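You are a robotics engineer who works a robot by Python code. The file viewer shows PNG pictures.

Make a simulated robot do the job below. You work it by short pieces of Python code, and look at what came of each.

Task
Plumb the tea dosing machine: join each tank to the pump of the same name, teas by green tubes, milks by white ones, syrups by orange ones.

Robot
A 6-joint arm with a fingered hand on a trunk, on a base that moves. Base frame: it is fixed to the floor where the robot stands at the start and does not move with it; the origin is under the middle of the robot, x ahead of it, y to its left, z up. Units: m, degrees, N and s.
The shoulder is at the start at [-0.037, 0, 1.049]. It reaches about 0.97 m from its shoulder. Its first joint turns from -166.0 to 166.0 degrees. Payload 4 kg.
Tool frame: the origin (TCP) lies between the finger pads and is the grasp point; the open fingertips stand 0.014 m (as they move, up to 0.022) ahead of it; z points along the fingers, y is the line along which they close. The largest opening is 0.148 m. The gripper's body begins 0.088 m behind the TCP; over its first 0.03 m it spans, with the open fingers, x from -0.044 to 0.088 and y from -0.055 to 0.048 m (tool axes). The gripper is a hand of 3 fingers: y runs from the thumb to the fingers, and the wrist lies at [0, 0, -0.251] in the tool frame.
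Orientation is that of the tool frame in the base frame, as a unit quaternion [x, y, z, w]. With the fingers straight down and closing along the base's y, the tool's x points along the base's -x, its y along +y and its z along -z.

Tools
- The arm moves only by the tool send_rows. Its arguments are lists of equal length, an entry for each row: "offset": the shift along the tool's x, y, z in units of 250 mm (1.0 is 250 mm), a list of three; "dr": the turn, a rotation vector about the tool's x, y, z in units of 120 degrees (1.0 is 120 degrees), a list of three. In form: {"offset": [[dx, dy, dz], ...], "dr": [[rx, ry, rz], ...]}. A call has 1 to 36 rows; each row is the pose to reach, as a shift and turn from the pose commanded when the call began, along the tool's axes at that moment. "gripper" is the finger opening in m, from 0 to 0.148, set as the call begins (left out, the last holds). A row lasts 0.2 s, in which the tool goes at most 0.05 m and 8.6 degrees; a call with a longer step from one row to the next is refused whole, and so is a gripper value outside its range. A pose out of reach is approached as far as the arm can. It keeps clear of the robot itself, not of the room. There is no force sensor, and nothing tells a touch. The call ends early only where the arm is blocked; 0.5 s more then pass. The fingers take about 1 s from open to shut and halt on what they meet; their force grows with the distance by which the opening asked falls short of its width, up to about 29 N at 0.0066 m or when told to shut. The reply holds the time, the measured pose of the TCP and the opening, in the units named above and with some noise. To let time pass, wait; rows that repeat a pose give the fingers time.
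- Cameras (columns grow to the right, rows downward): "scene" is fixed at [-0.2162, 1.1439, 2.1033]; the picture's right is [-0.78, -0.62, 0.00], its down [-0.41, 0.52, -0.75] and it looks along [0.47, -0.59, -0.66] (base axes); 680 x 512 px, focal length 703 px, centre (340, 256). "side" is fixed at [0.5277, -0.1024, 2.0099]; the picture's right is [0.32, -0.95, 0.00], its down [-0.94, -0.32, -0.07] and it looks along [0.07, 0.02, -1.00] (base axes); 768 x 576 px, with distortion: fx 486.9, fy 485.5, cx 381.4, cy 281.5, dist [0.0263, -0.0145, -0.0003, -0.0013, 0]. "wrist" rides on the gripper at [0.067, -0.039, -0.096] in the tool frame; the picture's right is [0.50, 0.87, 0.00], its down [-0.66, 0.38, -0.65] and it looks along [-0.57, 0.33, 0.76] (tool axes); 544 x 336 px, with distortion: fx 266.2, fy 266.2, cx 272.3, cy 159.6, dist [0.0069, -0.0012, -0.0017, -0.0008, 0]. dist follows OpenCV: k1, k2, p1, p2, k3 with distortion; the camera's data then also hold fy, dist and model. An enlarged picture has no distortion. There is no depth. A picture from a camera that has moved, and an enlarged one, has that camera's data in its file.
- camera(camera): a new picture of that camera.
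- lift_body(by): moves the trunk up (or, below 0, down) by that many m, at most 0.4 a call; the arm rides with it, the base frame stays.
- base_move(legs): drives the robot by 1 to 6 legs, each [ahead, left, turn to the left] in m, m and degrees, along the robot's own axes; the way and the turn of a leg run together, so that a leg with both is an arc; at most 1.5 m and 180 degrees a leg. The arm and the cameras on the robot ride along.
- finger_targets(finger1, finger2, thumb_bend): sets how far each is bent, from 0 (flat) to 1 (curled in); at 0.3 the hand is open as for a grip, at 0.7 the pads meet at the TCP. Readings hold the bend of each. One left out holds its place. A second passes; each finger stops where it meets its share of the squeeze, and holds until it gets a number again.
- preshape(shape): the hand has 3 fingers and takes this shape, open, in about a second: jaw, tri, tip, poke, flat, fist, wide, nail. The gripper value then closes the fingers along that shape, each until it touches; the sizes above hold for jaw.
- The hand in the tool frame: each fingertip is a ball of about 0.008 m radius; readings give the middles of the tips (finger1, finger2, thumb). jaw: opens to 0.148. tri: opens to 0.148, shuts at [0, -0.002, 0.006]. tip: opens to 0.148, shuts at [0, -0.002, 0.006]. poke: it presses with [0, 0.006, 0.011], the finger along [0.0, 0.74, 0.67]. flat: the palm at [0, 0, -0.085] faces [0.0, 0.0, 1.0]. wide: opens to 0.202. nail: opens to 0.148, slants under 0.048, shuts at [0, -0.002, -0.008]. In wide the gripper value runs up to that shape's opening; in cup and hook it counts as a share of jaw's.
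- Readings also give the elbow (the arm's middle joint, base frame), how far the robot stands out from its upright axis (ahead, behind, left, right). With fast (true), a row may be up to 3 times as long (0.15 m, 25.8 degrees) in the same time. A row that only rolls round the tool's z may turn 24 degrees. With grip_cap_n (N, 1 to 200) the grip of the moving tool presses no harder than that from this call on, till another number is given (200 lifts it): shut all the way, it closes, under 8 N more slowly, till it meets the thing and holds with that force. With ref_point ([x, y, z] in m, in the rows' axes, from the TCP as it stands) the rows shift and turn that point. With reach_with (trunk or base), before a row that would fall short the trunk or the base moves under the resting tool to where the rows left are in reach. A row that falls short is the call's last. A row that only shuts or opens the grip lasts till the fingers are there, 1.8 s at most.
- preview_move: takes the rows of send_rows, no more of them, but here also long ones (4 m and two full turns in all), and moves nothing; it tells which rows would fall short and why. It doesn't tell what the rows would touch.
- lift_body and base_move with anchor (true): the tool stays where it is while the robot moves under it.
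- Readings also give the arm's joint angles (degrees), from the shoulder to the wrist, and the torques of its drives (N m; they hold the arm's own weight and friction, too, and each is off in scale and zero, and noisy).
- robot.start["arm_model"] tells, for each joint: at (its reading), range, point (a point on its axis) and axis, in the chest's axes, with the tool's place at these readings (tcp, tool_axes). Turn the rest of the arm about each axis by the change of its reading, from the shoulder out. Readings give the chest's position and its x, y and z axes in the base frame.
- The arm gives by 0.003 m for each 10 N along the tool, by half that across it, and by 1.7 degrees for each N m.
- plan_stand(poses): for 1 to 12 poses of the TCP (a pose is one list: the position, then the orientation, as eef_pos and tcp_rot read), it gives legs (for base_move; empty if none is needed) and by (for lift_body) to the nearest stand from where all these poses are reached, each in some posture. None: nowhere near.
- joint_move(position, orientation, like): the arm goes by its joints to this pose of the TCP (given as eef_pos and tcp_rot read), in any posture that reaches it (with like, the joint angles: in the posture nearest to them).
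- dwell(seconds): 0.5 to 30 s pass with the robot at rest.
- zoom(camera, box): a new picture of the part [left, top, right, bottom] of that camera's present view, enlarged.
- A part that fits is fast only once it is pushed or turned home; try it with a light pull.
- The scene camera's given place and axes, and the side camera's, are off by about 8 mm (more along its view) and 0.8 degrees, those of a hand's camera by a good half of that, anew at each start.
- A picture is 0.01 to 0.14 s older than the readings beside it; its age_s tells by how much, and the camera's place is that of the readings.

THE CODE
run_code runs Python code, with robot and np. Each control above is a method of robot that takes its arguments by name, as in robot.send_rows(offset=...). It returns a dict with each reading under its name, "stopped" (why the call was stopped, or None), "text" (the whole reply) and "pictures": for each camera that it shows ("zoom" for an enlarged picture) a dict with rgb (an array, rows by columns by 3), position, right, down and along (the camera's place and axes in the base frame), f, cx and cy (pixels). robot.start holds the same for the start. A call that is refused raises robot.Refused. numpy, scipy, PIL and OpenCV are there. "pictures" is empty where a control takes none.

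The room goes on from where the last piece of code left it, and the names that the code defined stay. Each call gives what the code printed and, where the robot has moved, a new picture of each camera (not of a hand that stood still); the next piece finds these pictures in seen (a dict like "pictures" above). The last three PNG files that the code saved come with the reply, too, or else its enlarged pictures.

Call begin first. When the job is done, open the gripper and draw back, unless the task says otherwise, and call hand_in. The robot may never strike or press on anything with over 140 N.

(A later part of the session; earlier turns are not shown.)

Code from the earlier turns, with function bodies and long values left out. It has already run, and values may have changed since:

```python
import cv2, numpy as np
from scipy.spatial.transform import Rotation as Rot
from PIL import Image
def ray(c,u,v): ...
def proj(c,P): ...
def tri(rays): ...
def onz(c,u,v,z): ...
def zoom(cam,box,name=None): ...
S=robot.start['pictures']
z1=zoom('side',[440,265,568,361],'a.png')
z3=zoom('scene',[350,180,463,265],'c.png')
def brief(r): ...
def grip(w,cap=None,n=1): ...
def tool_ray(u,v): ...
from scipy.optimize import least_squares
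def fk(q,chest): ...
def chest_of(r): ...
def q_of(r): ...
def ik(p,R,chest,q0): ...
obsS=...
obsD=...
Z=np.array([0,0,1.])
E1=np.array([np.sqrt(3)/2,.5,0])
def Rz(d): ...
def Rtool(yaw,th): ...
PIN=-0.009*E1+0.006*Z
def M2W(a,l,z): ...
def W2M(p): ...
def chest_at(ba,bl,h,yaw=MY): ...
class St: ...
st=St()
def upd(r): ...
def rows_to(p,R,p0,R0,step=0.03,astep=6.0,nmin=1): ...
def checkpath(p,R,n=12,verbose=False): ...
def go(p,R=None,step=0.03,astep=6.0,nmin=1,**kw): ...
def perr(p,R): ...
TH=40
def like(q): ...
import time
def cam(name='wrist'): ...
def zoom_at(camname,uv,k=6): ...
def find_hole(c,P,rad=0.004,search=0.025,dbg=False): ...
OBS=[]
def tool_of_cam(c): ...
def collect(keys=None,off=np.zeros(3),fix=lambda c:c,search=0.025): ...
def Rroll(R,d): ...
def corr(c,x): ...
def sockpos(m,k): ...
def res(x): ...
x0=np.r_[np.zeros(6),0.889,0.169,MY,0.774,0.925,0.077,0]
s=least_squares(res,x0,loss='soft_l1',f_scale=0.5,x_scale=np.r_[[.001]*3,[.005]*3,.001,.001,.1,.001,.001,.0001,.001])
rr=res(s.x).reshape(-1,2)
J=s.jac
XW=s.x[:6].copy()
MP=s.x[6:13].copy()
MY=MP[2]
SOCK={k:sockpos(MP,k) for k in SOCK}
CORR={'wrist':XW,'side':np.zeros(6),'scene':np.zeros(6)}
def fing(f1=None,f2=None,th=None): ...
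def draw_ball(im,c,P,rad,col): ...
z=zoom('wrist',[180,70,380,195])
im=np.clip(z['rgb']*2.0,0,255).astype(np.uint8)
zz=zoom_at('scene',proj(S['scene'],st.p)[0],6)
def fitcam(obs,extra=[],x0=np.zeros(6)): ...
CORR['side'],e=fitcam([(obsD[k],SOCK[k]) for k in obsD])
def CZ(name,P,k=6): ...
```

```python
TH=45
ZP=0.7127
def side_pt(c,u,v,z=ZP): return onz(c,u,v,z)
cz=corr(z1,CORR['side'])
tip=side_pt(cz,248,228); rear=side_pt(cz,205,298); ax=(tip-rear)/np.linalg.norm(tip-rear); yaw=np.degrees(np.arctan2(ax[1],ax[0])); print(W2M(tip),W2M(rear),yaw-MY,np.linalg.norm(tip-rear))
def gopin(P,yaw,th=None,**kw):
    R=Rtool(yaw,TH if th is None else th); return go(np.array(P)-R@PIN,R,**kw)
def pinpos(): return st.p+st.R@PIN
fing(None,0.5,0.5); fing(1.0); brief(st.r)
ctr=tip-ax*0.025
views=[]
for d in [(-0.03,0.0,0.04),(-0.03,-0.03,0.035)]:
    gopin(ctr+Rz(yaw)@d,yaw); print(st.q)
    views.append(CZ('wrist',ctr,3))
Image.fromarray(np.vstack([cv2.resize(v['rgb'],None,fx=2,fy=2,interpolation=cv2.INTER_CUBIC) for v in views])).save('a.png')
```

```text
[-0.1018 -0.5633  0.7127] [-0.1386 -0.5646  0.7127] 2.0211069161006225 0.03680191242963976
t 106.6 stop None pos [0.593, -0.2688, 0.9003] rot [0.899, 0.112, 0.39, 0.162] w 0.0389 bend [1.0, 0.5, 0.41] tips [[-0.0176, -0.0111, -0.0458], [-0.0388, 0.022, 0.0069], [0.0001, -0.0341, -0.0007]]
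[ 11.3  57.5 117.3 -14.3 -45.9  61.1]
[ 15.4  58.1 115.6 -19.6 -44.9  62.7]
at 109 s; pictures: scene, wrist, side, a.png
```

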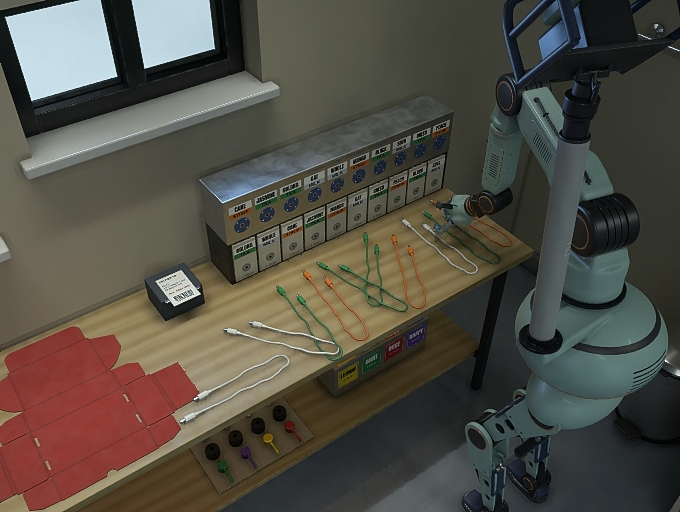

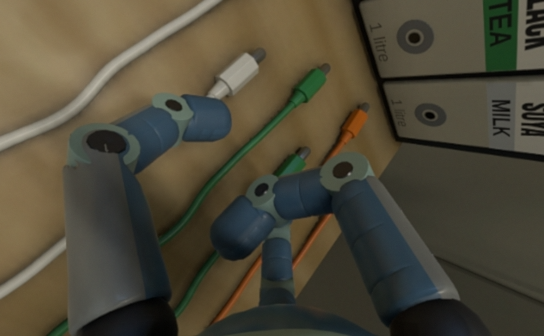

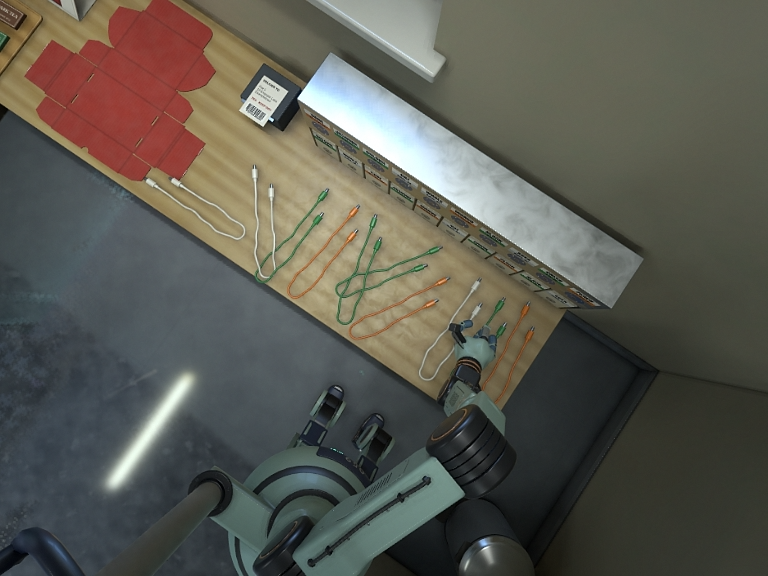

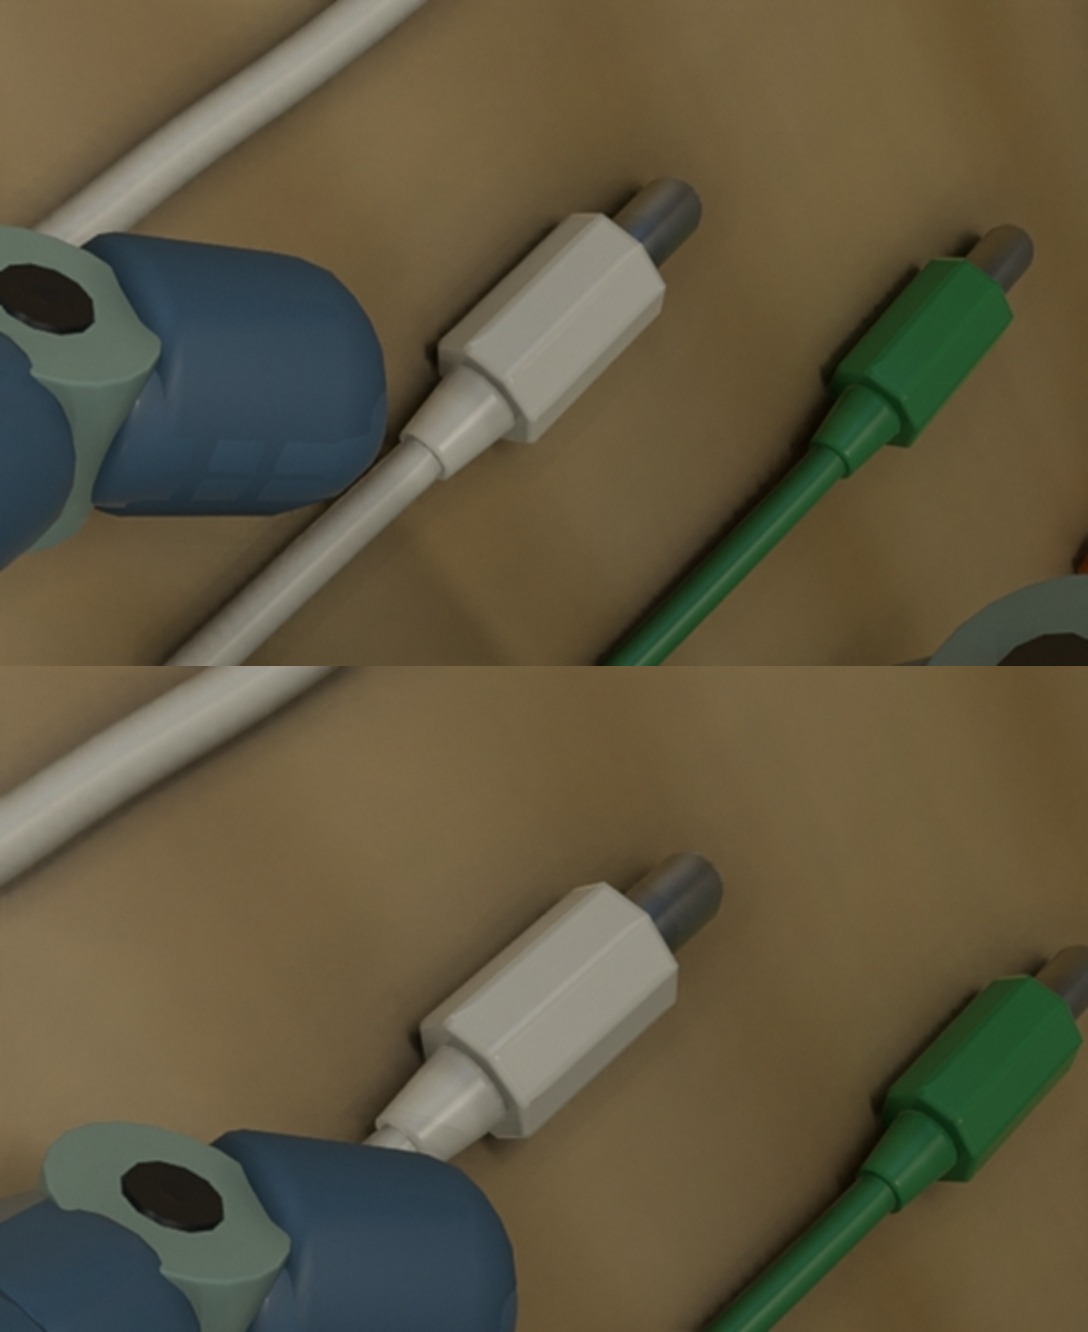

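```python
def Rplug(x): # x: front-face centre(3), yaw, pitch(nose up), roll (deg)
    return Rot.from_euler('ZYX',[x[3],-x[4],x[5]],degrees=True).as_matrix()
pk=[(0,0,[(577,213),(603,213),(641,241),(664,288),(661,308)]),(0,1,[(440,347),(462,350),(505,378),(530,427),(530,442)]),
    (1,0,[(580,888-666),(606,883-666),(650,913-666),(678,964-666),(676,1000-666)]),(1,1,[(420,1028-666),(445,1028-666),(494,1057-666),(526,1108-666),(526,1137-666)])]
def f(y):
    out=[];R=Rplug(y[:6])
    for vi,e,pts in pk:
        for j,uv in enumerate(pts):
            a=np.radians(-22.5+45*j); P=y[:3]+R@[-e*y[6],y[7]*np.cos(a),y[7]*np.sin(a)]
            out+=list(proj(views[vi],P)[0]-(np.array(uv)-0.5)/2)
    out+=list((proj(cz,y[:3]+R@[-y[6]/2,0,0])[0]-[221,274])*3)
    return np.array(out)
s=least_squares(f,np.r_[tip-ax*0.012,yaw,0,0,0.024,0.008],x_scale=[.001]*3+[1,1,1,.001,.001]); print(s.x,s.fun.std(),W2M(s.x[:3]))
y=s.x;R=Rplug(y)
def loc(c,u,v):
    o,d=ray(c,u,v); a=R[:,0]; n=np.cross(d,a); n/=np.linalg.norm(n)
    m=np.cross(a,n); t=((y[:3]-o)@m)/(d@m); P=o+t*d-y[:3]; return P@a,P@n
for uv in [(615,213),(661,265),(654,183),(697,228),(691,186),(458,365),(515,426),(401,438),(445,478),(340,490),(370,523)]: print(uv,np.round(loc(views[0],uv[0]/2,uv[1]/2),4))
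print(loc(cz,248,228),loc(cz,250,226))
brief(fing(None,0.5,0.5))
```

```text
[  0.6312  -0.3464   0.7091 -14.9822  -0.3111   2.159    0.0246   0.0076] 3.168208778288407 [-0.1122 -0.5664  0.7091]
(615, 213) [ 0.0053 -0.0045]
(661, 265) [0.0049 0.0039]
(654, 183) [ 0.0121 -0.0037]
(697, 228) [0.0121 0.0039]
(691, 186) [ 0.0157 -0.0002]
(458, 365) [-0.0234 -0.0049]
(515, 426) [-0.0238  0.0047]
(401, 438) [-0.0346 -0.0036]
(445, 478) [-0.0343  0.0031]
(340, 490) [-0.044  -0.0043]
(370, 523) [-0.0443  0.0006]
(np.float64(0.010969153965312575), np.float64(-0.002352724330782072)) (np.float64(0.012212659224630149), np.float64(-0.0020967806090295754))
t 110.0 stop None pos [0.5838, -0.3627, 0.7591] rot [0.915, 0.133, 0.355, 0.139] w 0.0384 bend [1.0, 0.5, 0.42] tips [[-0.0176, -0.0111, -0.0458], [-0.0388, 0.022, 0.0069], [0.0001, -0.0341, -0.0007]]
at 110 s; pictures: scene, wrist, side
```

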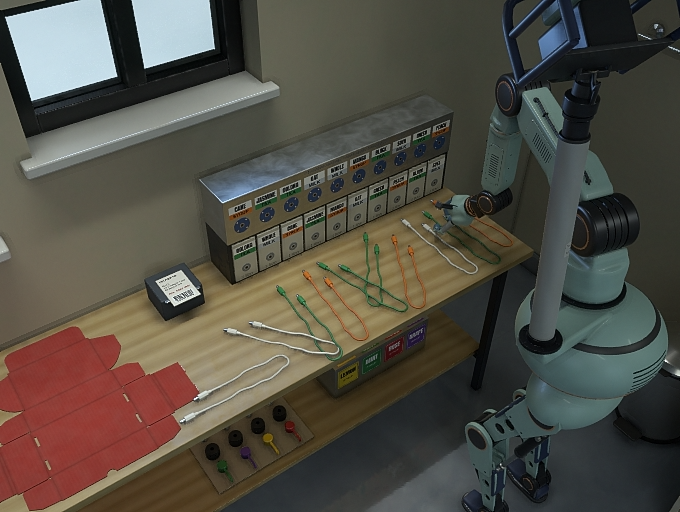

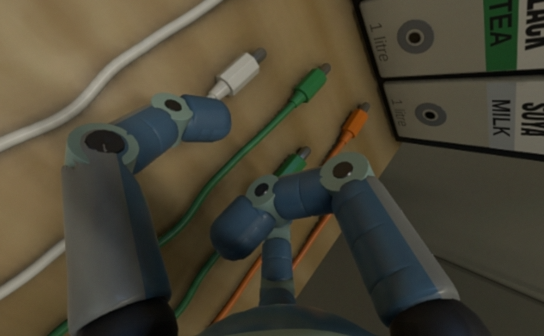

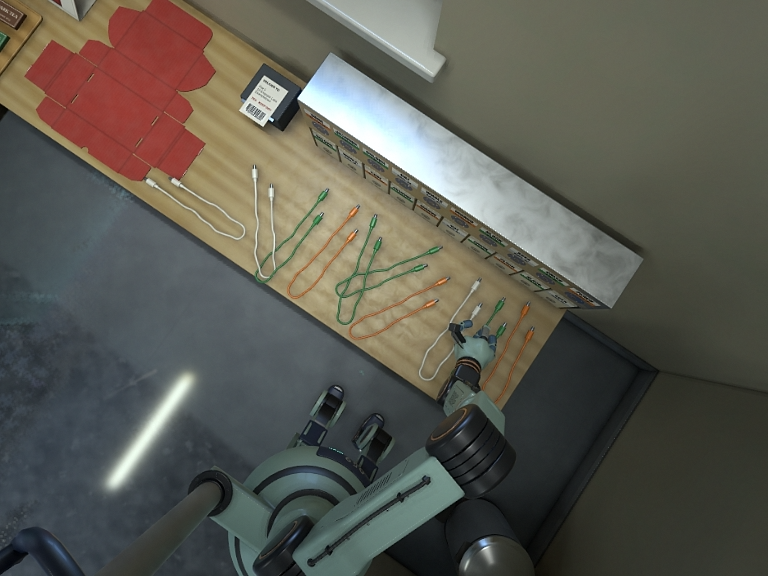

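```python
def rad_tips(r):
    t=np.array(r['fingertips']); e=np.array([E1,[-E1[0],E1[1],0],[0,-1,0]])
    return [(round(float(t[i]@e[i]),4),t[i][2]) for i in range(3)],r['bend']
gopin(ctr+Rz(yaw)@[-0.03,0,0.06],yaw)
for a in [(1.0,0.55,0.55),(None,0.6,0.6),(None,0.62,0.62),(None,0.64,0.64),(None,0.68,0.68),(None,0.6,0.6),(None,0.55,0.55),(0.9,None,None),(None,0.6,0.6),(None,0.64,0.64),(None,0.68,0.68),(None,0.6,0.6),(0.5,0.5,0.5),(0.95,None,None),(None,0.6,0.6),(None,0.64,0.64)]:
    print(a,rad_tips(fing(*a)))
```

```text
(1.0, 0.55, 0.55) ([(-0.0208, np.float64(-0.0458)), (0.035, np.float64(0.0057)), (0.0259, np.float64(-0.0017))], [1.0, 0.55, 0.57])
(None, 0.6, 0.6) ([(-0.0208, np.float64(-0.0458)), (0.0267, np.float64(0.0058)), (0.0183, np.float64(-0.0011))], [1.0, 0.6, 0.61])
(None, 0.62, 0.62) ([(-0.0208, np.float64(-0.0458)), (0.0227, np.float64(0.0057)), (0.0157, np.float64(-0.0007))], [1.0, 0.62, 0.63])
(None, 0.64, 0.64) ([(-0.0208, np.float64(-0.0458)), (0.0206, np.float64(0.0067)), (0.0116, np.float64(-0.0004))], [1.0, 0.64, 0.65])
(None, 0.68, 0.68) ([(-0.0208, np.float64(-0.0458)), (0.0126, np.float64(0.0067)), (0.0049, np.float64(-0.0003))], [1.0, 0.68, 0.69])
(None, 0.6, 0.6) ([(-0.0208, np.float64(-0.0458)), (0.0257, np.float64(0.0064)), (0.0192, np.float64(-0.0005))], [1.0, 0.6, 0.61])
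(None, 0.55, 0.55) ([(-0.0208, np.float64(-0.0458)), (0.0359, np.float64(0.0059)), (0.0271, np.float64(0.0))], [1.0, 0.55, 0.57])
(0.9, None, None) ([(-0.0183, np.float64(-0.027)), (0.0359, np.float64(0.0059)), (0.0261, np.float64(-0.0013))], [0.9, 0.55, 0.57])
(None, 0.6, 0.6) ([(-0.0183, np.float64(-0.027)), (0.0264, np.float64(0.0063)), (0.0172, np.float64(-0.0008))], [0.9, 0.6, 0.61])
(None, 0.64, 0.64) ([(-0.0183, np.float64(-0.027)), (0.0191, np.float64(0.0059)), (0.0125, np.float64(-0.0001))], [0.9, 0.64, 0.65])
(None, 0.68, 0.68) ([(-0.0183, np.float64(-0.027)), (0.0112, np.float64(0.0053)), (0.0051, np.float64(-0.0007))], [0.9, 0.68, 0.69])
(None, 0.6, 0.6) ([(-0.0183, np.float64(-0.027)), (0.0263, np.float64(0.0063)), (0.0186, np.float64(0.0005))], [0.9, 0.6, 0.61])
(0.5, 0.5, 0.5) ([(0.0298, np.float64(0.006)), (0.0446, np.float64(0.006)), (0.042, np.float64(0.0037))], [0.58, 0.5, 0.5])
(0.95, None, None) ([(-0.0159, np.float64(-0.025)), (0.0446, np.float64(0.006)), (0.045, np.float64(0.0063))], [0.89, 0.5, 0.49])
(None, 0.6, 0.6) ([(-0.0191, np.float64(-0.0363)), (0.0266, np.float64(0.0062)), (0.0184, np.float64(-0.0009))], [0.95, 0.6, 0.61])
(None, 0.64, 0.64) ([(-0.0191, np.float64(-0.0363)), (0.0186, np.float64(0.0058)), (0.0121, np.float64(-0.0001))], [0.95, 0.64, 0.65])
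at 127 s; pictures: scene, wrist, side
```

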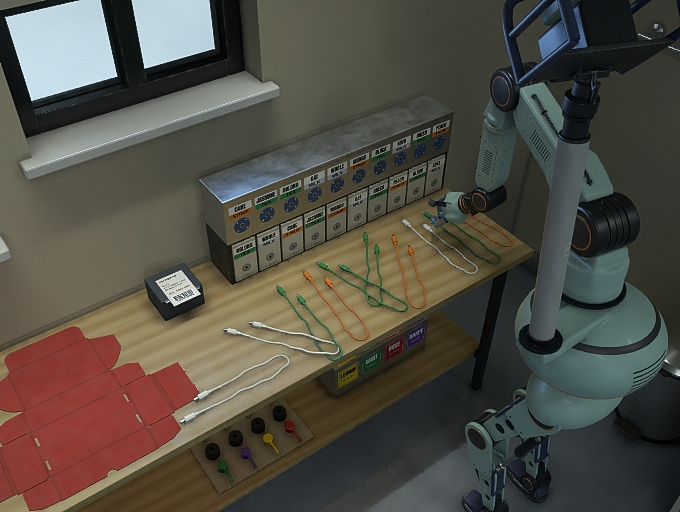

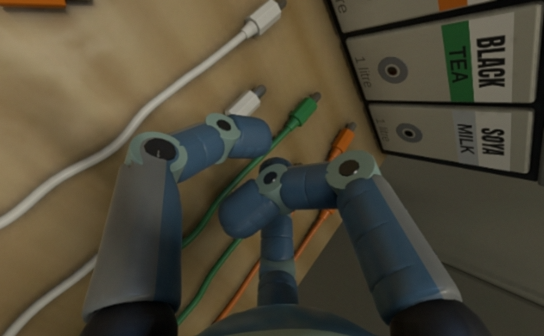

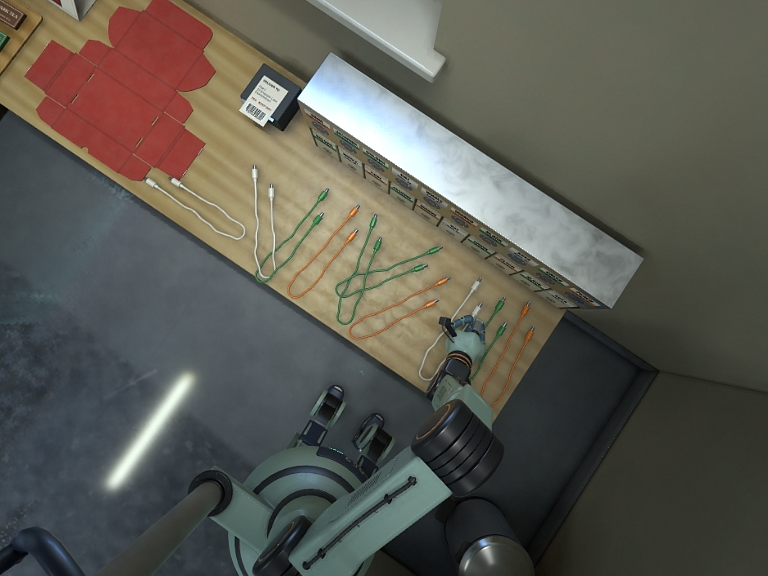

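```python
from scipy.ndimage import map_coordinates
DIM=dict(L=0.0245,Rv=0.0076,Ls=0.013,rs=0.0036,rt=0.0028,tap=0.003)
def fproj(c,P):
    Q=P-c['position']; z=Q@c['along']
    return np.c_[c['cx']+c['f']*(Q@c['right'])/z,c['cy']+c['f']*(Q@c['down'])/z]
def model_samples(x,c,D,stub=True):
    # returns list of (kind,params) samples frozen in visibility
    R=Rplug(x); cam_=R.T@(c['position']-x[:3]); S_=[]
    L,Rv=D['L'],D['Rv']
    fn=[np.array([0,np.cos(np.radians(45*j)),np.sin(np.radians(45*j))]) for j in range(8)]
    fv=[(cam_-fn[j]*Rv*.924)@fn[j]/np.linalg.norm(cam_) for j in range(8)]
    rearv=cam_[0]<-L-0.1*np.linalg.norm(cam_); frontv=cam_[0]>0.1*np.linalg.norm(cam_)
    for j in range(8):
        a=np.radians(22.5+45*j); f0,f1=fv[j],fv[(j+1)%8]
        if max(f0,f1)>0:
            sil=min(f0,f1)<=0
            if sil or min(f0,f1)>0.3:
                for t in np.linspace(0.08,0.92,12): S_.append((0,t,a,a,0,1.0 if sil else 0.35))
        if f0>0.25:
            a0=a-np.radians(45)
            for t in (0.2,0.4,0.6,0.8):
                S_.append((1,0.,a0,a,t,1.0 if not frontv else 0.5)); S_.append((1,1.,a0,a,t,0.4 if rearv else 1.0))
    if stub:
        ac=np.arctan2(cam_[2],cam_[1]); slope=-cam_[0]/np.hypot(cam_[1],cam_[2])
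        x0=max(0.0008,slope*0.0066+0.0005)
        for sg in (1,-1):
            for xx in np.arange(x0,D['Ls']-D['tap'],0.0007): S_.append((2,xx,ac+sg*np.pi/2,0,0,1.0))
        for da in np.linspace(-0.9,0.9,9): S_.append((3,0,ac+da+(np.pi if slope<0 else 0),0,0,1.0))
    return np.array(S_)
def model_pts(S_,x,D):
    k,t,a,b,s_,w=S_.T; P=np.zeros((len(k),3)); T=np.zeros_like(P)
    m=k==0; P[m]=np.c_[-t[m]*D['L'],D['Rv']*np.cos(a[m]),D['Rv']*np.sin(a[m])]; T[m]=[1,0,0]
    m=k==1; A=np.c_[-t[m]*D['L'],D['Rv']*np.cos(a[m]),D['Rv']*np.sin(a[m])]; B=np.c_[-t[m]*D['L'],D['Rv']*np.cos(b[m]),D['Rv']*np.sin(b[m])]
    P[m]=A+(B-A)*s_[m,None]; T[m]=(B-A)/0.006
    m=k==2; P[m]=np.c_[t[m],D['rs']*np.cos(a[m]),D['rs']*np.sin(a[m])]; T[m]=[1,0,0]
    m=k==3; P[m]=np.c_[np.full(m.sum(),D['Ls']),D['rt']*np.cos(a[m]),D['rt']*np.sin(a[m])]; T[m]=np.c_[0*a[m],-np.sin(a[m]),np.cos(a[m])]
    R=Rplug(x); return x[:3]+P@R.T,T@R.T
def prep(c):
    if 'lab' not in c:
        im=cv2.GaussianBlur(c['rgb'].astype(np.float32),(0,0),0.9); c['lab']=np.log(im+12)*np.array([1,1,1],np.float32)
        r,g,b=im[...,0],im[...,1],im[...,2]
        m=((b>r*1.35+3)&(b>g*1.02)).astype(np.uint8); m=cv2.morphologyEx(m,cv2.MORPH_OPEN,np.ones((9,9),np.uint8))
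        c['mask']=cv2.dilate(m,np.ones((9,9),np.uint8))
    return c
def edge_search(c,uv,n,rng):
    ts=np.arange(-rng-1,rng+1.01,0.5); tt=np.c_[-n[:,1],n[:,0]]
    prof=0
    for o in (-1.5,0,1.5):
        pts=uv[:,None]+ts[None,:,None]*n[:,None]+o*tt[:,None]
        prof=prof+np.stack([map_coordinates(c['lab'][...,i],[pts[...,1]-.5,pts[...,0]-.5],order=1,mode='nearest') for i in range(3)],-1)/3
    g=prof[:,4:]-prof[:,:-4]; gm=g.mean(-1,keepdims=True); g=np.sqrt((gm[...,0]**2)+3*((g-gm)**2).sum(-1)); t=ts[2:-2]
    sc=g*np.exp(-0.5*(t/(0.7*rng))**2); pk=np.zeros_like(g,bool); pk[:,1:-1]=(g[:,1:-1]>=g[:,2:])&(g[:,1:-1]>=g[:,:-2])
    i=np.clip(np.argmax(sc*pk,1),1,len(t)-2); ii=np.arange(len(i)); a,b,d=g[ii,i-1],g[ii,i],g[ii,i+1]
    dl=np.clip(0.5*(a-d)/np.minimum(a-2*b+d,-1e-6),-1,1)*0.5
    return t[i]+dl,b*pk[ii,i]
def fit_plug(cs,x0,prior=None,free=[],ranges=(0.003,0.002,0.0012,0.0008,0.0005,0.0004),D=None,stub=True):
    D=dict(DIM if D is None else D); x=np.array(x0,float); cs=[prep(c) for c in cs]
    for rg in ranges:
        meas=[]
        for c in cs:
            S_=model_samples(x,c,D,stub); P,T=model_pts(S_,x,D); uv=fproj(c,P); t=fproj(c,P+T*1e-4)-uv; t/=np.linalg.norm(t,axis=1)[:,None]; n=np.c_[-t[:,1],t[:,0]]
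            sc=c['f']/np.linalg.norm(x[:3]-c['position']); d,g=edge_search(c,uv,n,max(2.5,rg*sc))
            H,W=c['mask'].shape; ins=(uv[:,0]>3)&(uv[:,0]<W-3)&(uv[:,1]>3)&(uv[:,1]<H-3); q=uv+d[:,None]*n
            ok=ins&(c['mask'][np.clip(uv[:,1].astype(int),0,H-1),np.clip(uv[:,0].astype(int),0,W-1)]==0)&(c['mask'][np.clip(q[:,1].astype(int),0,H-1),np.clip(q[:,0].astype(int),0,W-1)]==0)
            w=S_[:,5]*np.clip(g/0.10,0,1)*ok*c.get('w',1.0)
            meas.append((c,S_,q,n,w,sc,ok))
        def f(y):
            DD=dict(D); DD.update(zip(free,y[6:])); out=[]
            for c,S_,q,n,w,sc,ok in meas:
                out.append(w*((fproj(c,model_pts(S_,y[:6],DD)[0])-q)*n).sum(1)/sc/(rg*0.3))
            out.append((y[:6]-x)/[.02,.02,.02,30,30,30])
            if prior is not None: out.append(np.atleast_1d(prior(y[:6])))
            return np.concatenate(out)
        npri=6+(len(np.atleast_1d(prior(x))) if prior is not None else 0)
        def loss(z):
            r=np.stack([np.log1p(z),1/(1+z),-1/(1+z)**2]); r[:,-npri:]=np.stack([z[-npri:],np.ones(npri),np.zeros(npri)]); return r
        s=least_squares(f,np.r_[x,[D[k] for k in free]],x_scale=[.001]*3+[2,2,2]+[.001]*len(free),loss=loss,max_nfev=15)
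        x=s.x[:6]; D.update(zip(free,s.x[6:]))
    q_=[]
    for c,S_,q,n,w,sc,ok in meas:
        e=np.abs(((fproj(c,model_pts(S_,x,D)[0])-q)*n).sum(1))/sc; m=ok&(S_[:,5]==1)
        q_.append((int(m.sum()),round(float(((e<0.00022)&(w>0.3*c.get('w',1)))[m].mean()),2) if m.any() else 0))
    return x,D,q_
def overlay(c,x,D=None,extra=[],half=0.03,size=500,ctr=None,gain=1.5):
    D=DIM if D is None else D
    sc=c['f']/np.linalg.norm(x[:3]-c['position']); uv0=fproj(c,np.atleast_2d(x[:3] if ctr is None else ctr))[0]; k=size/(2*half*sc)
    M=np.array([[k,0,size/2-k*(uv0[0]-.5)],[0,k,size/2-k*(uv0[1]-.5)]])
    im=cv2.warpAffine(np.clip(c['rgb']*gain,0,255).astype(np.uint8),M,(size,size),flags=cv2.INTER_CUBIC)
    tr=lambda P:((fproj(c,np.atleast_2d(P))-uv0)*k+size/2)
    for u,v in tr(model_pts(model_samples(x,c,D),x,D)[0]): cv2.circle(im,(int(u*16),int(v*16)),20,(255,0,255),-1,cv2.LINE_AA,4)
    for P,col in extra:
        for u,v in tr(P): cv2.circle(im,(int(u*16),int(v*16)),22,col,-1,cv2.LINE_AA,4)
    return im
def save(ims,name='a.png'): Image.fromarray(np.hstack(ims) if isinstance(ims,list) else ims).save(name)
ims=[]
for tp,rr_ in [((248,228),(205,298)),((244,78),(200,148)),((389,195),(345,267)),((535,221),(500,295)),((558,370),(524,446))]:
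    tip=onz(cz,*tp,0.711); rear=onz(cz,*rr_,0.711); ax=(tip-rear)/np.linalg.norm(tip-rear)
    x0=np.r_[tip-0.012*ax,np.degrees(np.arctan2(ax[1],ax[0])),0,0]
    x,D,q_=fit_plug([cz],x0,prior=lambda y:[(y[2]-0.711)/1e-4,y[4]/.1,y[5]/.1],free=['L','Rv','Ls','rs'],ranges=(0.002,0.0012,0.001,0.001)); print(x,{k:round(float(v),5) for k,v in D.items()},q_)
    ims.append(overlay(cz,x,D,size=330,gain=1.2))
save(ims)
ims=[]
for v in views:
    x,D,q_=fit_plug([v],y[:6],prior=lambda y:[(y[2]-0.710)/1e-4],free=['L','Rv','Ls','rs']); print(x,{k:round(float(v),5) for k,v in D.items()},q_); ims.append(overlay(v,x,D))
save(ims,'b.png')
```

```text
[  0.6299  -0.3444   0.711  -14.4625  -0.0021  -0.0007] {'L': 0.02384, 'Rv': 0.00733, 'Ls': 0.01267, 'rs': 0.00402, 'rt': 0.0028, 'tap': 0.003} [(69, 0.81)]
[  0.6934  -0.3216   0.711  -14.7448  -0.0025  -0.0013] {'L': 0.02392, 'Rv': 0.00742, 'Ls': 0.01292, 'rs': 0.00401, 'rt': 0.0028, 'tap': 0.003} [(69, 0.93)]
[  0.6637  -0.3984   0.711  -14.1316  -0.0027  -0.0038] {'L': 0.02387, 'Rv': 0.00744, 'Ls': 0.013, 'rs': 0.00403, 'rt': 0.0028, 'tap': 0.003} [(71, 0.97)]
[ 0.6739 -0.4651  0.711  -7.8908 -0.0034 -0.0024] {'L': 0.02412, 'Rv': 0.00755, 'Ls': 0.01287, 'rs': 0.0041, 'rt': 0.0028, 'tap': 0.003} [(69, 0.96)]
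[ 0.6138 -0.4957  0.711  -7.8726 -0.0096 -0.0023] {'L': 0.02409, 'Rv': 0.00753, 'Ls': 0.01298, 'rs': 0.00412, 'rt': 0.0028, 'tap': 0.003} [(91, 0.82)]
[  0.6314  -0.3458   0.71   -15.2188  -0.3077  -1.4685] {'L': 0.02487, 'Rv': 0.00796, 'Ls': 0.01318, 'rs': 0.00398, 'rt': 0.0028, 'tap': 0.003} [(67, 1.0)]
[  0.6298  -0.3468   0.71   -16.678   -1.475    1.2876] {'L': 0.02508, 'Rv': 0.00784, 'Ls': 0.01344, 'rs': 0.00348, 'rt': 0.0028, 'tap': 0.003} [(63, 0.89)]
at 127 s; pictures: a.png, b.png
```

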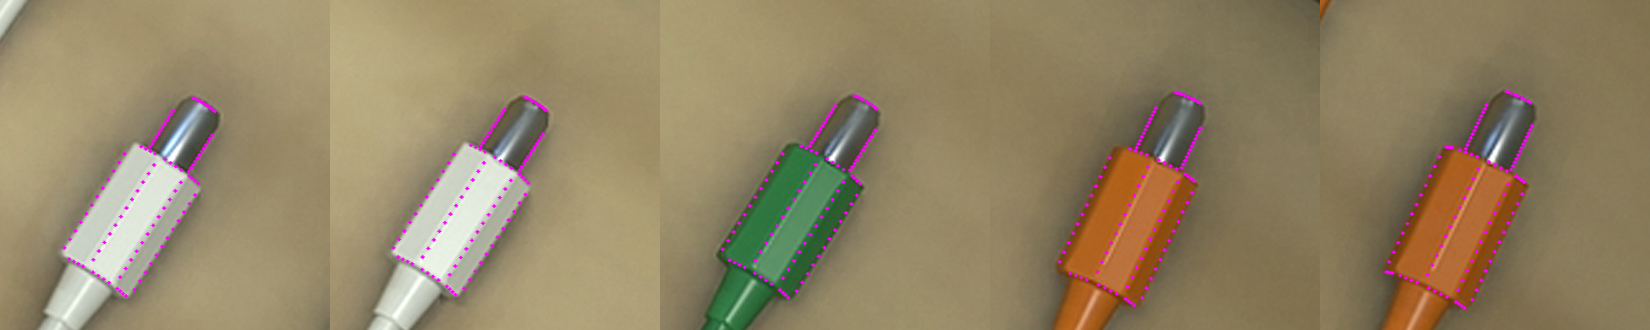

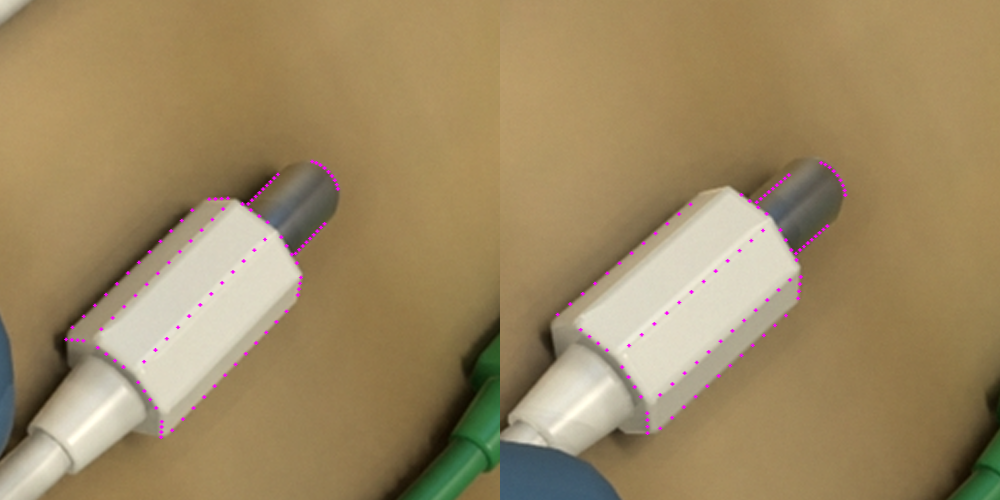

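```python
DIM=dict(L=0.024,Rv=0.0075,Ls=0.013,rs=0.004,rt=0.003,tap=0.003)
def prep(c):
    if 'lab' not in c or c.get('v')!=2:
        im=cv2.GaussianBlur(c['rgb'].astype(np.float32),(0,0),0.9); c['lab']=im; c['v']=2
        r,g,b=im[...,0],im[...,1],im[...,2]
        m=((b>r*1.35+3)&(b>g*1.02)).astype(np.uint8); m=cv2.morphologyEx(m,cv2.MORPH_OPEN,np.ones((9,9),np.uint8))
        c['mask']=cv2.dilate(m,np.ones((9,9),np.uint8))
    return c
def edge_search(c,uv,n,rng):
    ts=np.arange(-rng-1,rng+1.01,0.5); tt=np.c_[-n[:,1],n[:,0]]
    prof=0
    for o in (-1.5,0,1.5):
        pts=uv[:,None]+ts[None,:,None]*n[:,None]+o*tt[:,None]
        prof=prof+np.stack([map_coordinates(c['lab'][...,i],[pts[...,1]-.5,pts[...,0]-.5],order=1,mode='nearest') for i in range(3)],-1)/3
    prof=prof/(prof.mean((1,2),keepdims=True)+12)
    g=prof[:,4:]-prof[:,:-4]; gm=g.mean(-1,keepdims=True); g=np.sqrt((gm[...,0]**2)+3*((g-gm)**2).sum(-1)); t=ts[2:-2]
    sc=np.sqrt(g)*np.exp(-0.5*(t/(0.8*rng))**2); pk=np.zeros_like(g,bool); pk[:,1:-1]=(g[:,1:-1]>=g[:,2:])&(g[:,1:-1]>=g[:,:-2])
    i=np.clip(np.argmax(sc*pk,1),1,len(t)-2); ii=np.arange(len(i)); a,b,d=g[ii,i-1],g[ii,i],g[ii,i+1]
    dl=np.clip(0.5*(a-d)/np.minimum(a-2*b+d,-1e-6),-1,1)*0.5
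    return t[i]+dl,b*pk[ii,i]
for v in views:
    x,D,q_=fit_plug([v],y[:6]); print(x,q_)
E2=np.array([-E1[0],E1[1],0]); E3=np.array([0,-1.,0])
F2c=0.017*E2+0.006*Z; THc=0.017*E3-0.0005*Z
LT=(THc-F2c)/np.linalg.norm(THc-F2c); ZT=Z-LT*(Z@LT); ZT/=np.linalg.norm(ZT); PIN=(F2c+THc)/2
def Htool(th=None):
    t=np.radians(TH if th is None else th); return np.c_[np.cos(t)*ZT+np.sin(t)*E1,LT,-np.sin(t)*ZT+np.cos(t)*E1]
def Rtool(yaw,th): return Rz(yaw)@Htool(th).T
print(np.linalg.det(Htool()))
def tipsH():
    t=np.array(st.r['fingertips']); return ((t-PIN)@Htool()*1000).round(1)
fing(1.0,0.6,0.565); fing(1.0,0.6,0.565); print(tipsH())
xp=np.r_[0.6934,-0.3216,0.7127,-14.7,0,0]
def ptp(x,d): return x[:3]+Rplug(x)@d
gopin(ptp(xp,[-0.015,0,0.025]),xp[3]); robot.dwell(seconds=0.5); print(st.q)
cw=CZ('wrist',ptp(xp,[-0.008,0,0]),4); cs=CZ('side',xp[:3])
x,D,q_=fit_plug([cw],xp); print(x,q_); x2,D,q_=fit_plug([cs],xp,prior=lambda y:[(y[2]-0.7127)/1e-4,y[4]/.1,y[5]/.1]); print(x2,q_)
save([overlay(cw,x),overlay(cs,x2)])
```

```text
[  0.628   -0.3414   0.7171 -16.6443  -2.6156  -2.2211] [(65, 0.85)]
[  0.6269  -0.344    0.7156 -15.8748  -2.2124   2.0959] [(61, 0.95)]
1.0
[[-42.3  10.3  24.9]
 [ -4.5 -23.2  -1.5]
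 [ -1.6  21.5  -4.8]]
[ -2.   62.8 100.3  23.2 -36.   42. ]
[  0.6939  -0.3218   0.7139 -15.7015  -1.0225  -4.8585] [(49, 1.0)]
[ 0.693  -0.3222  0.7127 -9.5546 -0.0079 -0.0022] [(71, 0.3)]
at 130 s; pictures: scene, wrist, side, a.png
```

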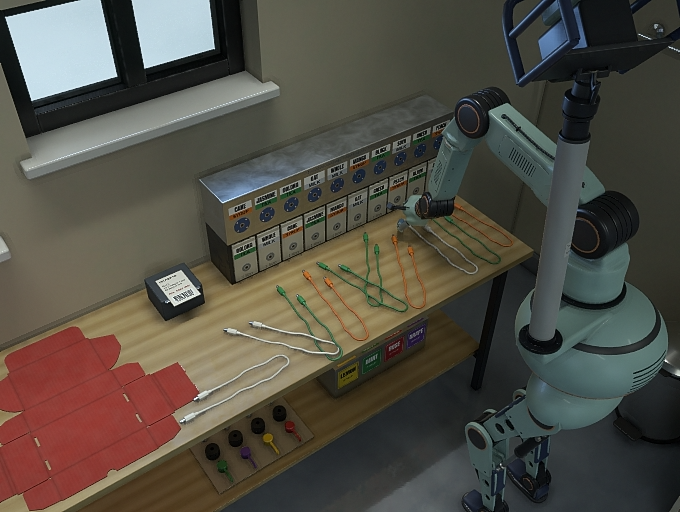

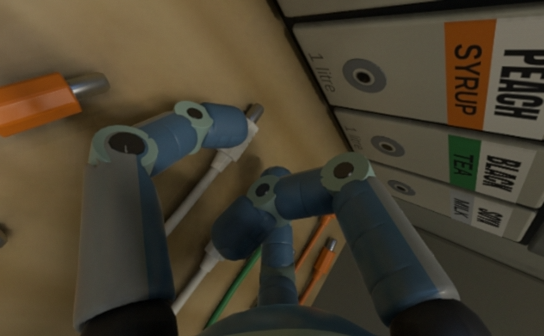

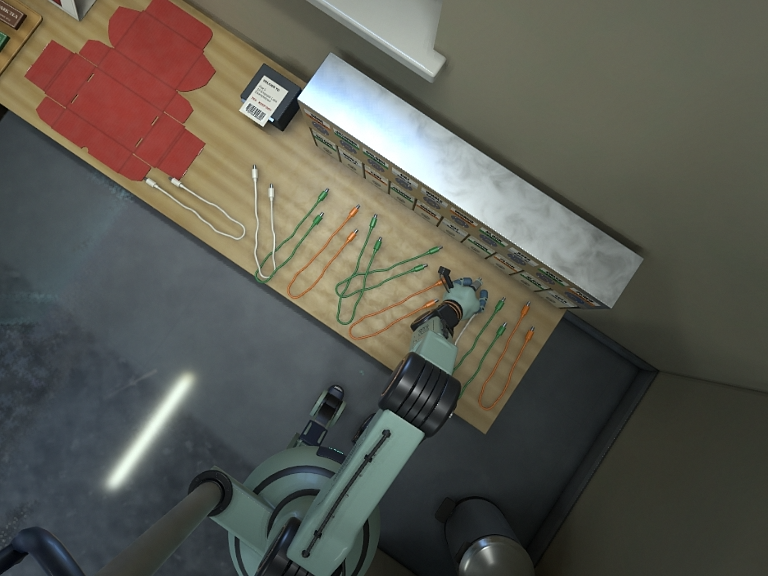

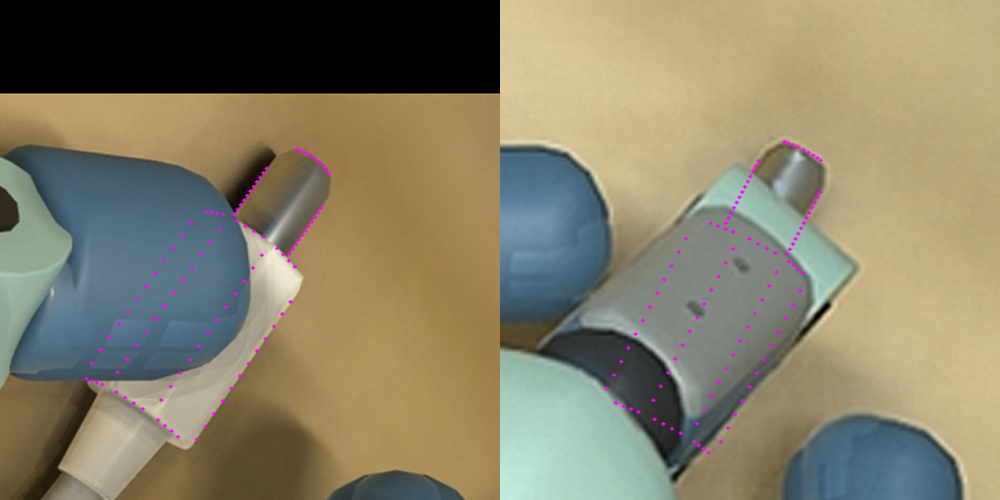

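```python
fing(None,0.63,0.595); print(tipsH())
xp=np.r_[0.6937,-0.3217,0.7130,-15.0,0,0]
G=ptp(xp,[-0.015,0,0])
gopin(G+[0,0,0.008],xp[3],step=0.01); gopin(G+[0,0,0.008],xp[3]); print(pinpos()-G)
def rel(dw,n=1,**kw):
    d=st.R.T@np.array(dw,float); ss=np.arange(1,n+1)/n
    return upd(robot.send_rows(offset=[(s*d/0.25).tolist() for s in ss],dr=[[0,0,0]]*n,**kw))
for i in range(8):
    r=rel([0,0,-0.001],2); print(i,((pinpos()-G)*1000).round(1),tipsH()[1:].ravel(),r['joint torques'])
cw=CZ('wrist',ptp(xp,[-0.008,0,0]),3); cs=CZ('side',xp[:3]); cc=CZ('scene',xp[:3])
save([overlay(cw,xp),overlay(cs,xp,half=0.04),overlay(cc,xp,half=0.06)])
```

```text
[[-42.3  10.3  24.9]
 [ -2.3 -18.1  -0.6]
 [ -1.   17.6  -1.4]]
[-0.0003 -0.0009  0.008 ]
0 [-0.3 -0.1  6.3] [ -2.3 -18.1  -0.6  -1.   17.6  -1.4] [-0.43, -21.17, -0.18, -3.07, 0.05, -0.84, 0.1]
1 [-1.  -0.1  6.9] [ -2.3 -18.1  -0.6  -1.   17.6  -1.4] [-0.47, -21.28, -0.14, -3.14, 0.03, -0.87, 0.11]
2 [-0.6  0.1  4.9] [ -2.3 -18.1  -0.6  -1.   17.6  -1.4] [-0.52, -21.44, -0.15, -3.11, 0.04, -0.84, 0.12]
3 [0.  0.  3.7] [ -2.3 -18.1  -0.6  -1.   17.6  -1.4] [-0.53, -21.34, -0.15, -3.13, 0.03, -0.87, 0.11]
4 [-0.3  0.3  3.7] [ -2.3 -18.1  -0.6  -1.6  18.1   0. ] [-0.25, -20.5, -0.11, -2.85, 0.13, -0.62, 0.08]
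5 [-0.1 -0.3  3.6] [ -2.3 -18.1  -0.6  -2.4  16.3   1.4] [-0.19, -20.56, -0.04, -2.96, 0.15, -0.69, 0.02]
6 [-1.   0.8  1.8] [ -2.3 -18.1  -0.6  -2.6  15.8   2.1] [0.19, -20.43, -0.11, -2.92, 0.14, -0.59, 0.05]
7 [-0.9  0.   2. ] [ -0.4 -18.1   0.5  -2.8  13.3   5.2] [-0.78, -19.73, -0.18, -2.6, 0.09, -0.53, 0.08]
at 139 s; pictures: scene, wrist, side, a.png
```

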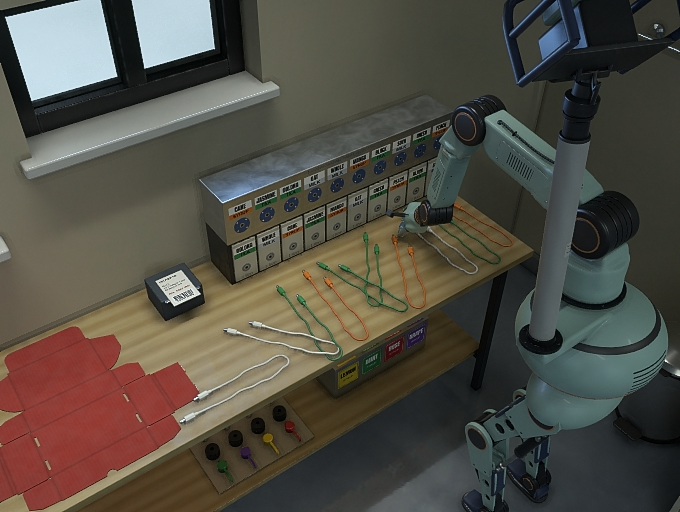

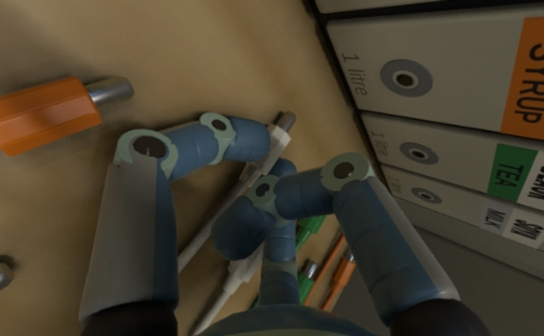

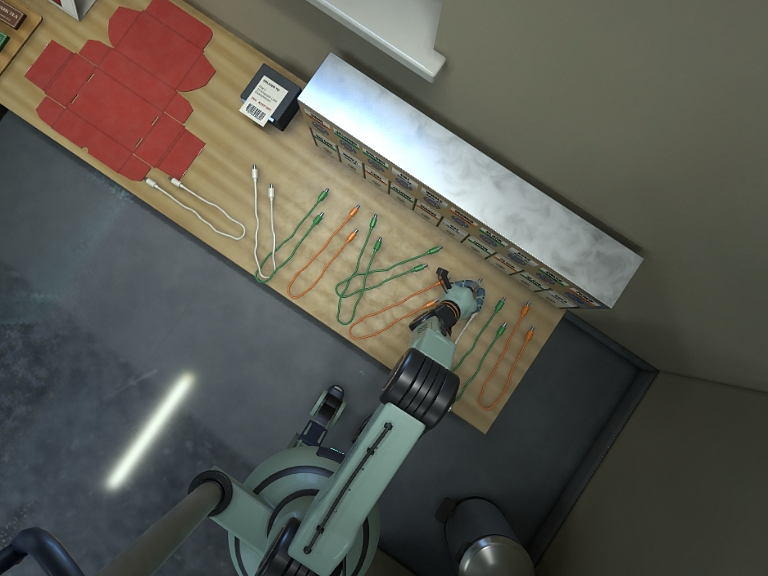

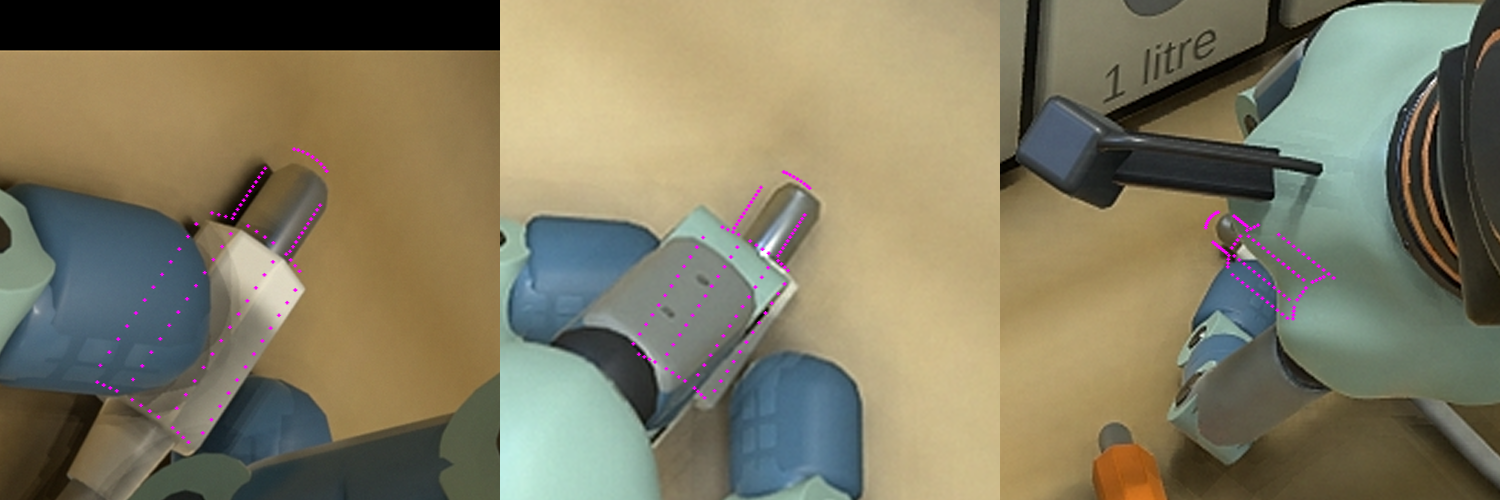

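```python
rel([0,0,0.02],3); print(tipsH()); robot.dwell(seconds=0.5)
cw=CZ('wrist',ptp(xp,[-0.005,0,0]),4)
x0=xp.copy(); x0[:3]=ptp(xp,[-0.001,-0.002,0])
onT=lambda y:[(y[2]-0.7130)/2e-4,y[4]/.3,y[5]/.5]
x,D,q_=fit_plug([cw],x0,prior=onT); print(x,q_); im0=overlay(cw,x)
xp=x; G=ptp(xp,[-0.015,0,0])
gopin(G+[0,0,0.010],xp[3],step=0.005); e=pinpos()-G; print(e)
rel([-e[0],-e[1],0.003-0.010],3); print(pinpos()-G,tipsH())
fing(None,0.72,0.70); print(tipsH(),st.r['bend'])
fing(None,0.72,0.70); print(tipsH(),st.r['bend'])
cw=CZ('wrist',ptp(xp,[-0.005,0,0]),4); x1,D,q_=fit_plug([cw],xp); print(x1,q_); im1=overlay(cw,x1)
p0=st.p.copy(); rel([0,0,0.03],5); robot.dwell(seconds=0.5); print(tipsH())
x2=x1.copy(); x2[:3]+=st.p-p0
cw=CZ('wrist',ptp(x2,[-0.005,0,0]),4); x2,D,q_=fit_plug([cw],x2); print(x2,q_)
save([im0,im1,overlay(cw,x2)])
```

```text
[[-42.3  10.3  24.9]
 [ -2.9 -19.4  -1.3]
 [ -1.8  18.    0.1]]
[  0.6924  -0.3227   0.7128 -15.9855  -0.5218  -0.2241] [(44, 1.0)]
[-0.0003  0.0008  0.0094]
[-0.0001 -0.0011  0.0029] [[-42.3  10.3  24.9]
 [ -1.2 -18.7  -0.4]
 [ -2.3  17.5   0.4]]
[[-42.3  10.3  24.9]
 [  5.5 -10.8   3.5]
 [  2.6  12.9  -1.7]] [1.0, 0.69, 0.66]
[[-42.3  10.3  24.9]
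 [  7.1 -17.5   5.8]
 [  5.8   3.    2.8]] [1.0, 0.66, 0.74]
[  0.6936  -0.3185   0.7175 -16.8247  -3.1247  -9.1674] [(51, 0.41)]
[[-42.3  10.3  24.9]
 [  7.1 -17.5   5.8]
 [  5.8   3.    2.8]]
[  0.6891  -0.3029   0.7633 -33.0687  -9.5933  -0.9136] [(41, 0.44)]
at 147 s; pictures: scene, wrist, side, a.png
```

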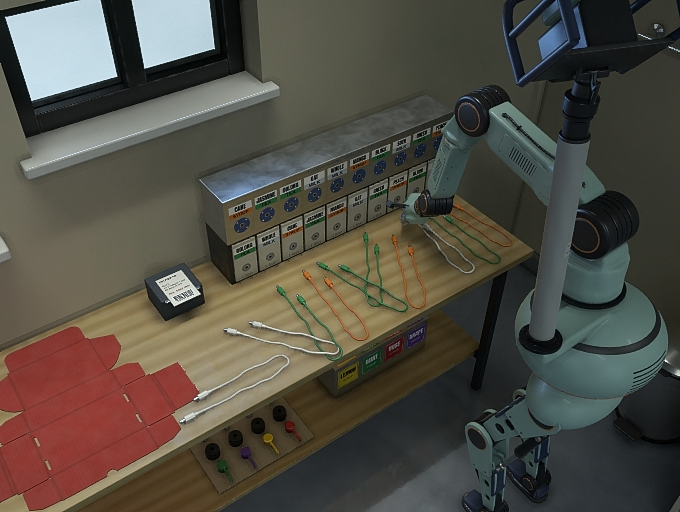

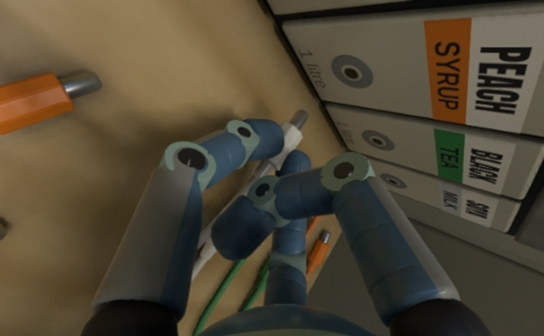

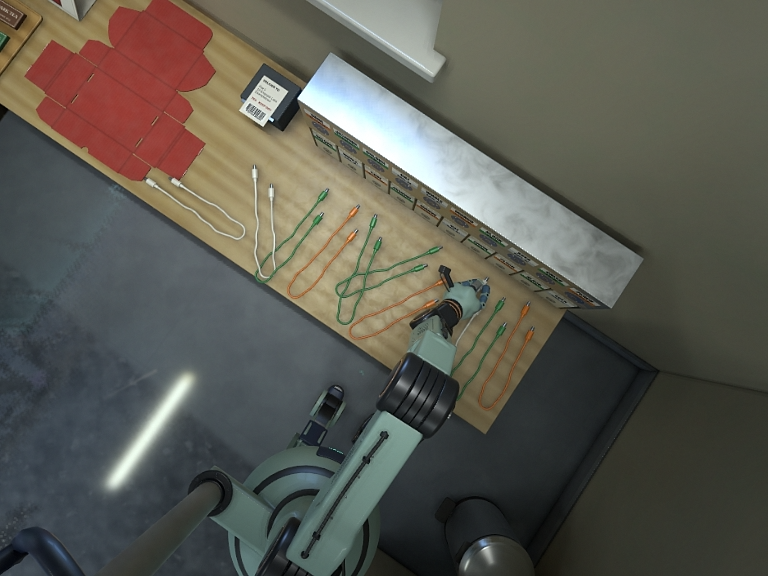

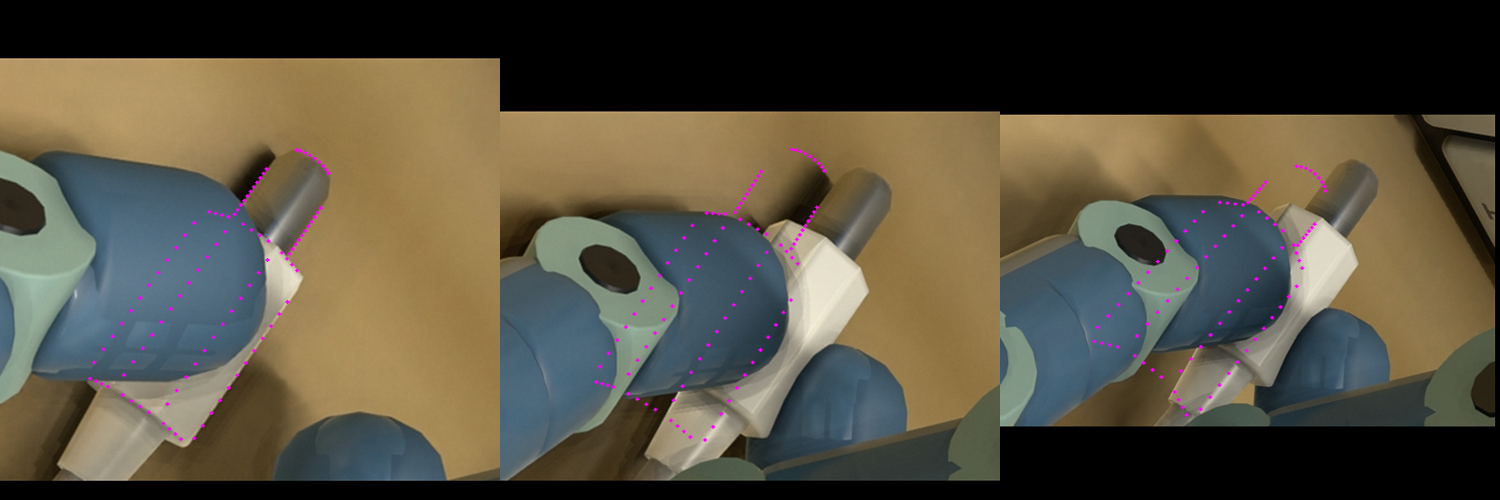

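```python
def tipmid(): 
    t=np.array(st.r['fingertips']); return st.p+st.R@((t[1]+t[2])/2)
def hand_yaw():
    a=st.R@Htool()[:,0]; return np.degrees(np.arctan2(a[1],a[0]))
def multi(cs,x0,prior=None,n=8,sig=(0.002,0.002,0.002,4,5,6),seed=0,ranges=(0.003,0.0015,0.0008,0.0005)):
    rs=np.random.RandomState(seed); best=None
    for i in range(n):
        xi=np.array(x0,float)+(rs.randn(6)*sig if i else 0)
        x,D,q_=fit_plug(cs,xi,prior=prior,ranges=ranges); sc=sum(a*b for a,b in q_)*np.mean([b for a,b in q_])
        if best is None or sc>best[0]: best=(sc,x,q_)
        if min(b for a,b in q_)>0.93 and i>=1: break
    return best[1],best[2]
m=tipmid(); yw=hand_yaw()
x0=np.r_[m+Rz(yw)@[0.014,0,-0.002],yw,0,0]
cw=CZ('wrist',ptp(x0,[-0.003,0,0]),5); cs=CZ('side',x0[:3])
t0=time.time()
x,q_=multi([cw],x0); print(x,q_,Rplug(x).T@(m-x[:3]),time.time()-t0)
save([overlay(cw,x),overlay(cs,x)])
```

```text
[  0.698   -0.3327   0.7468 -18.2044   0.487   16.8306] [(49, 1.0)] [-0.017   0.0012  0.0041] 0.2970273494720459
at 147 s; pictures: a.png
```

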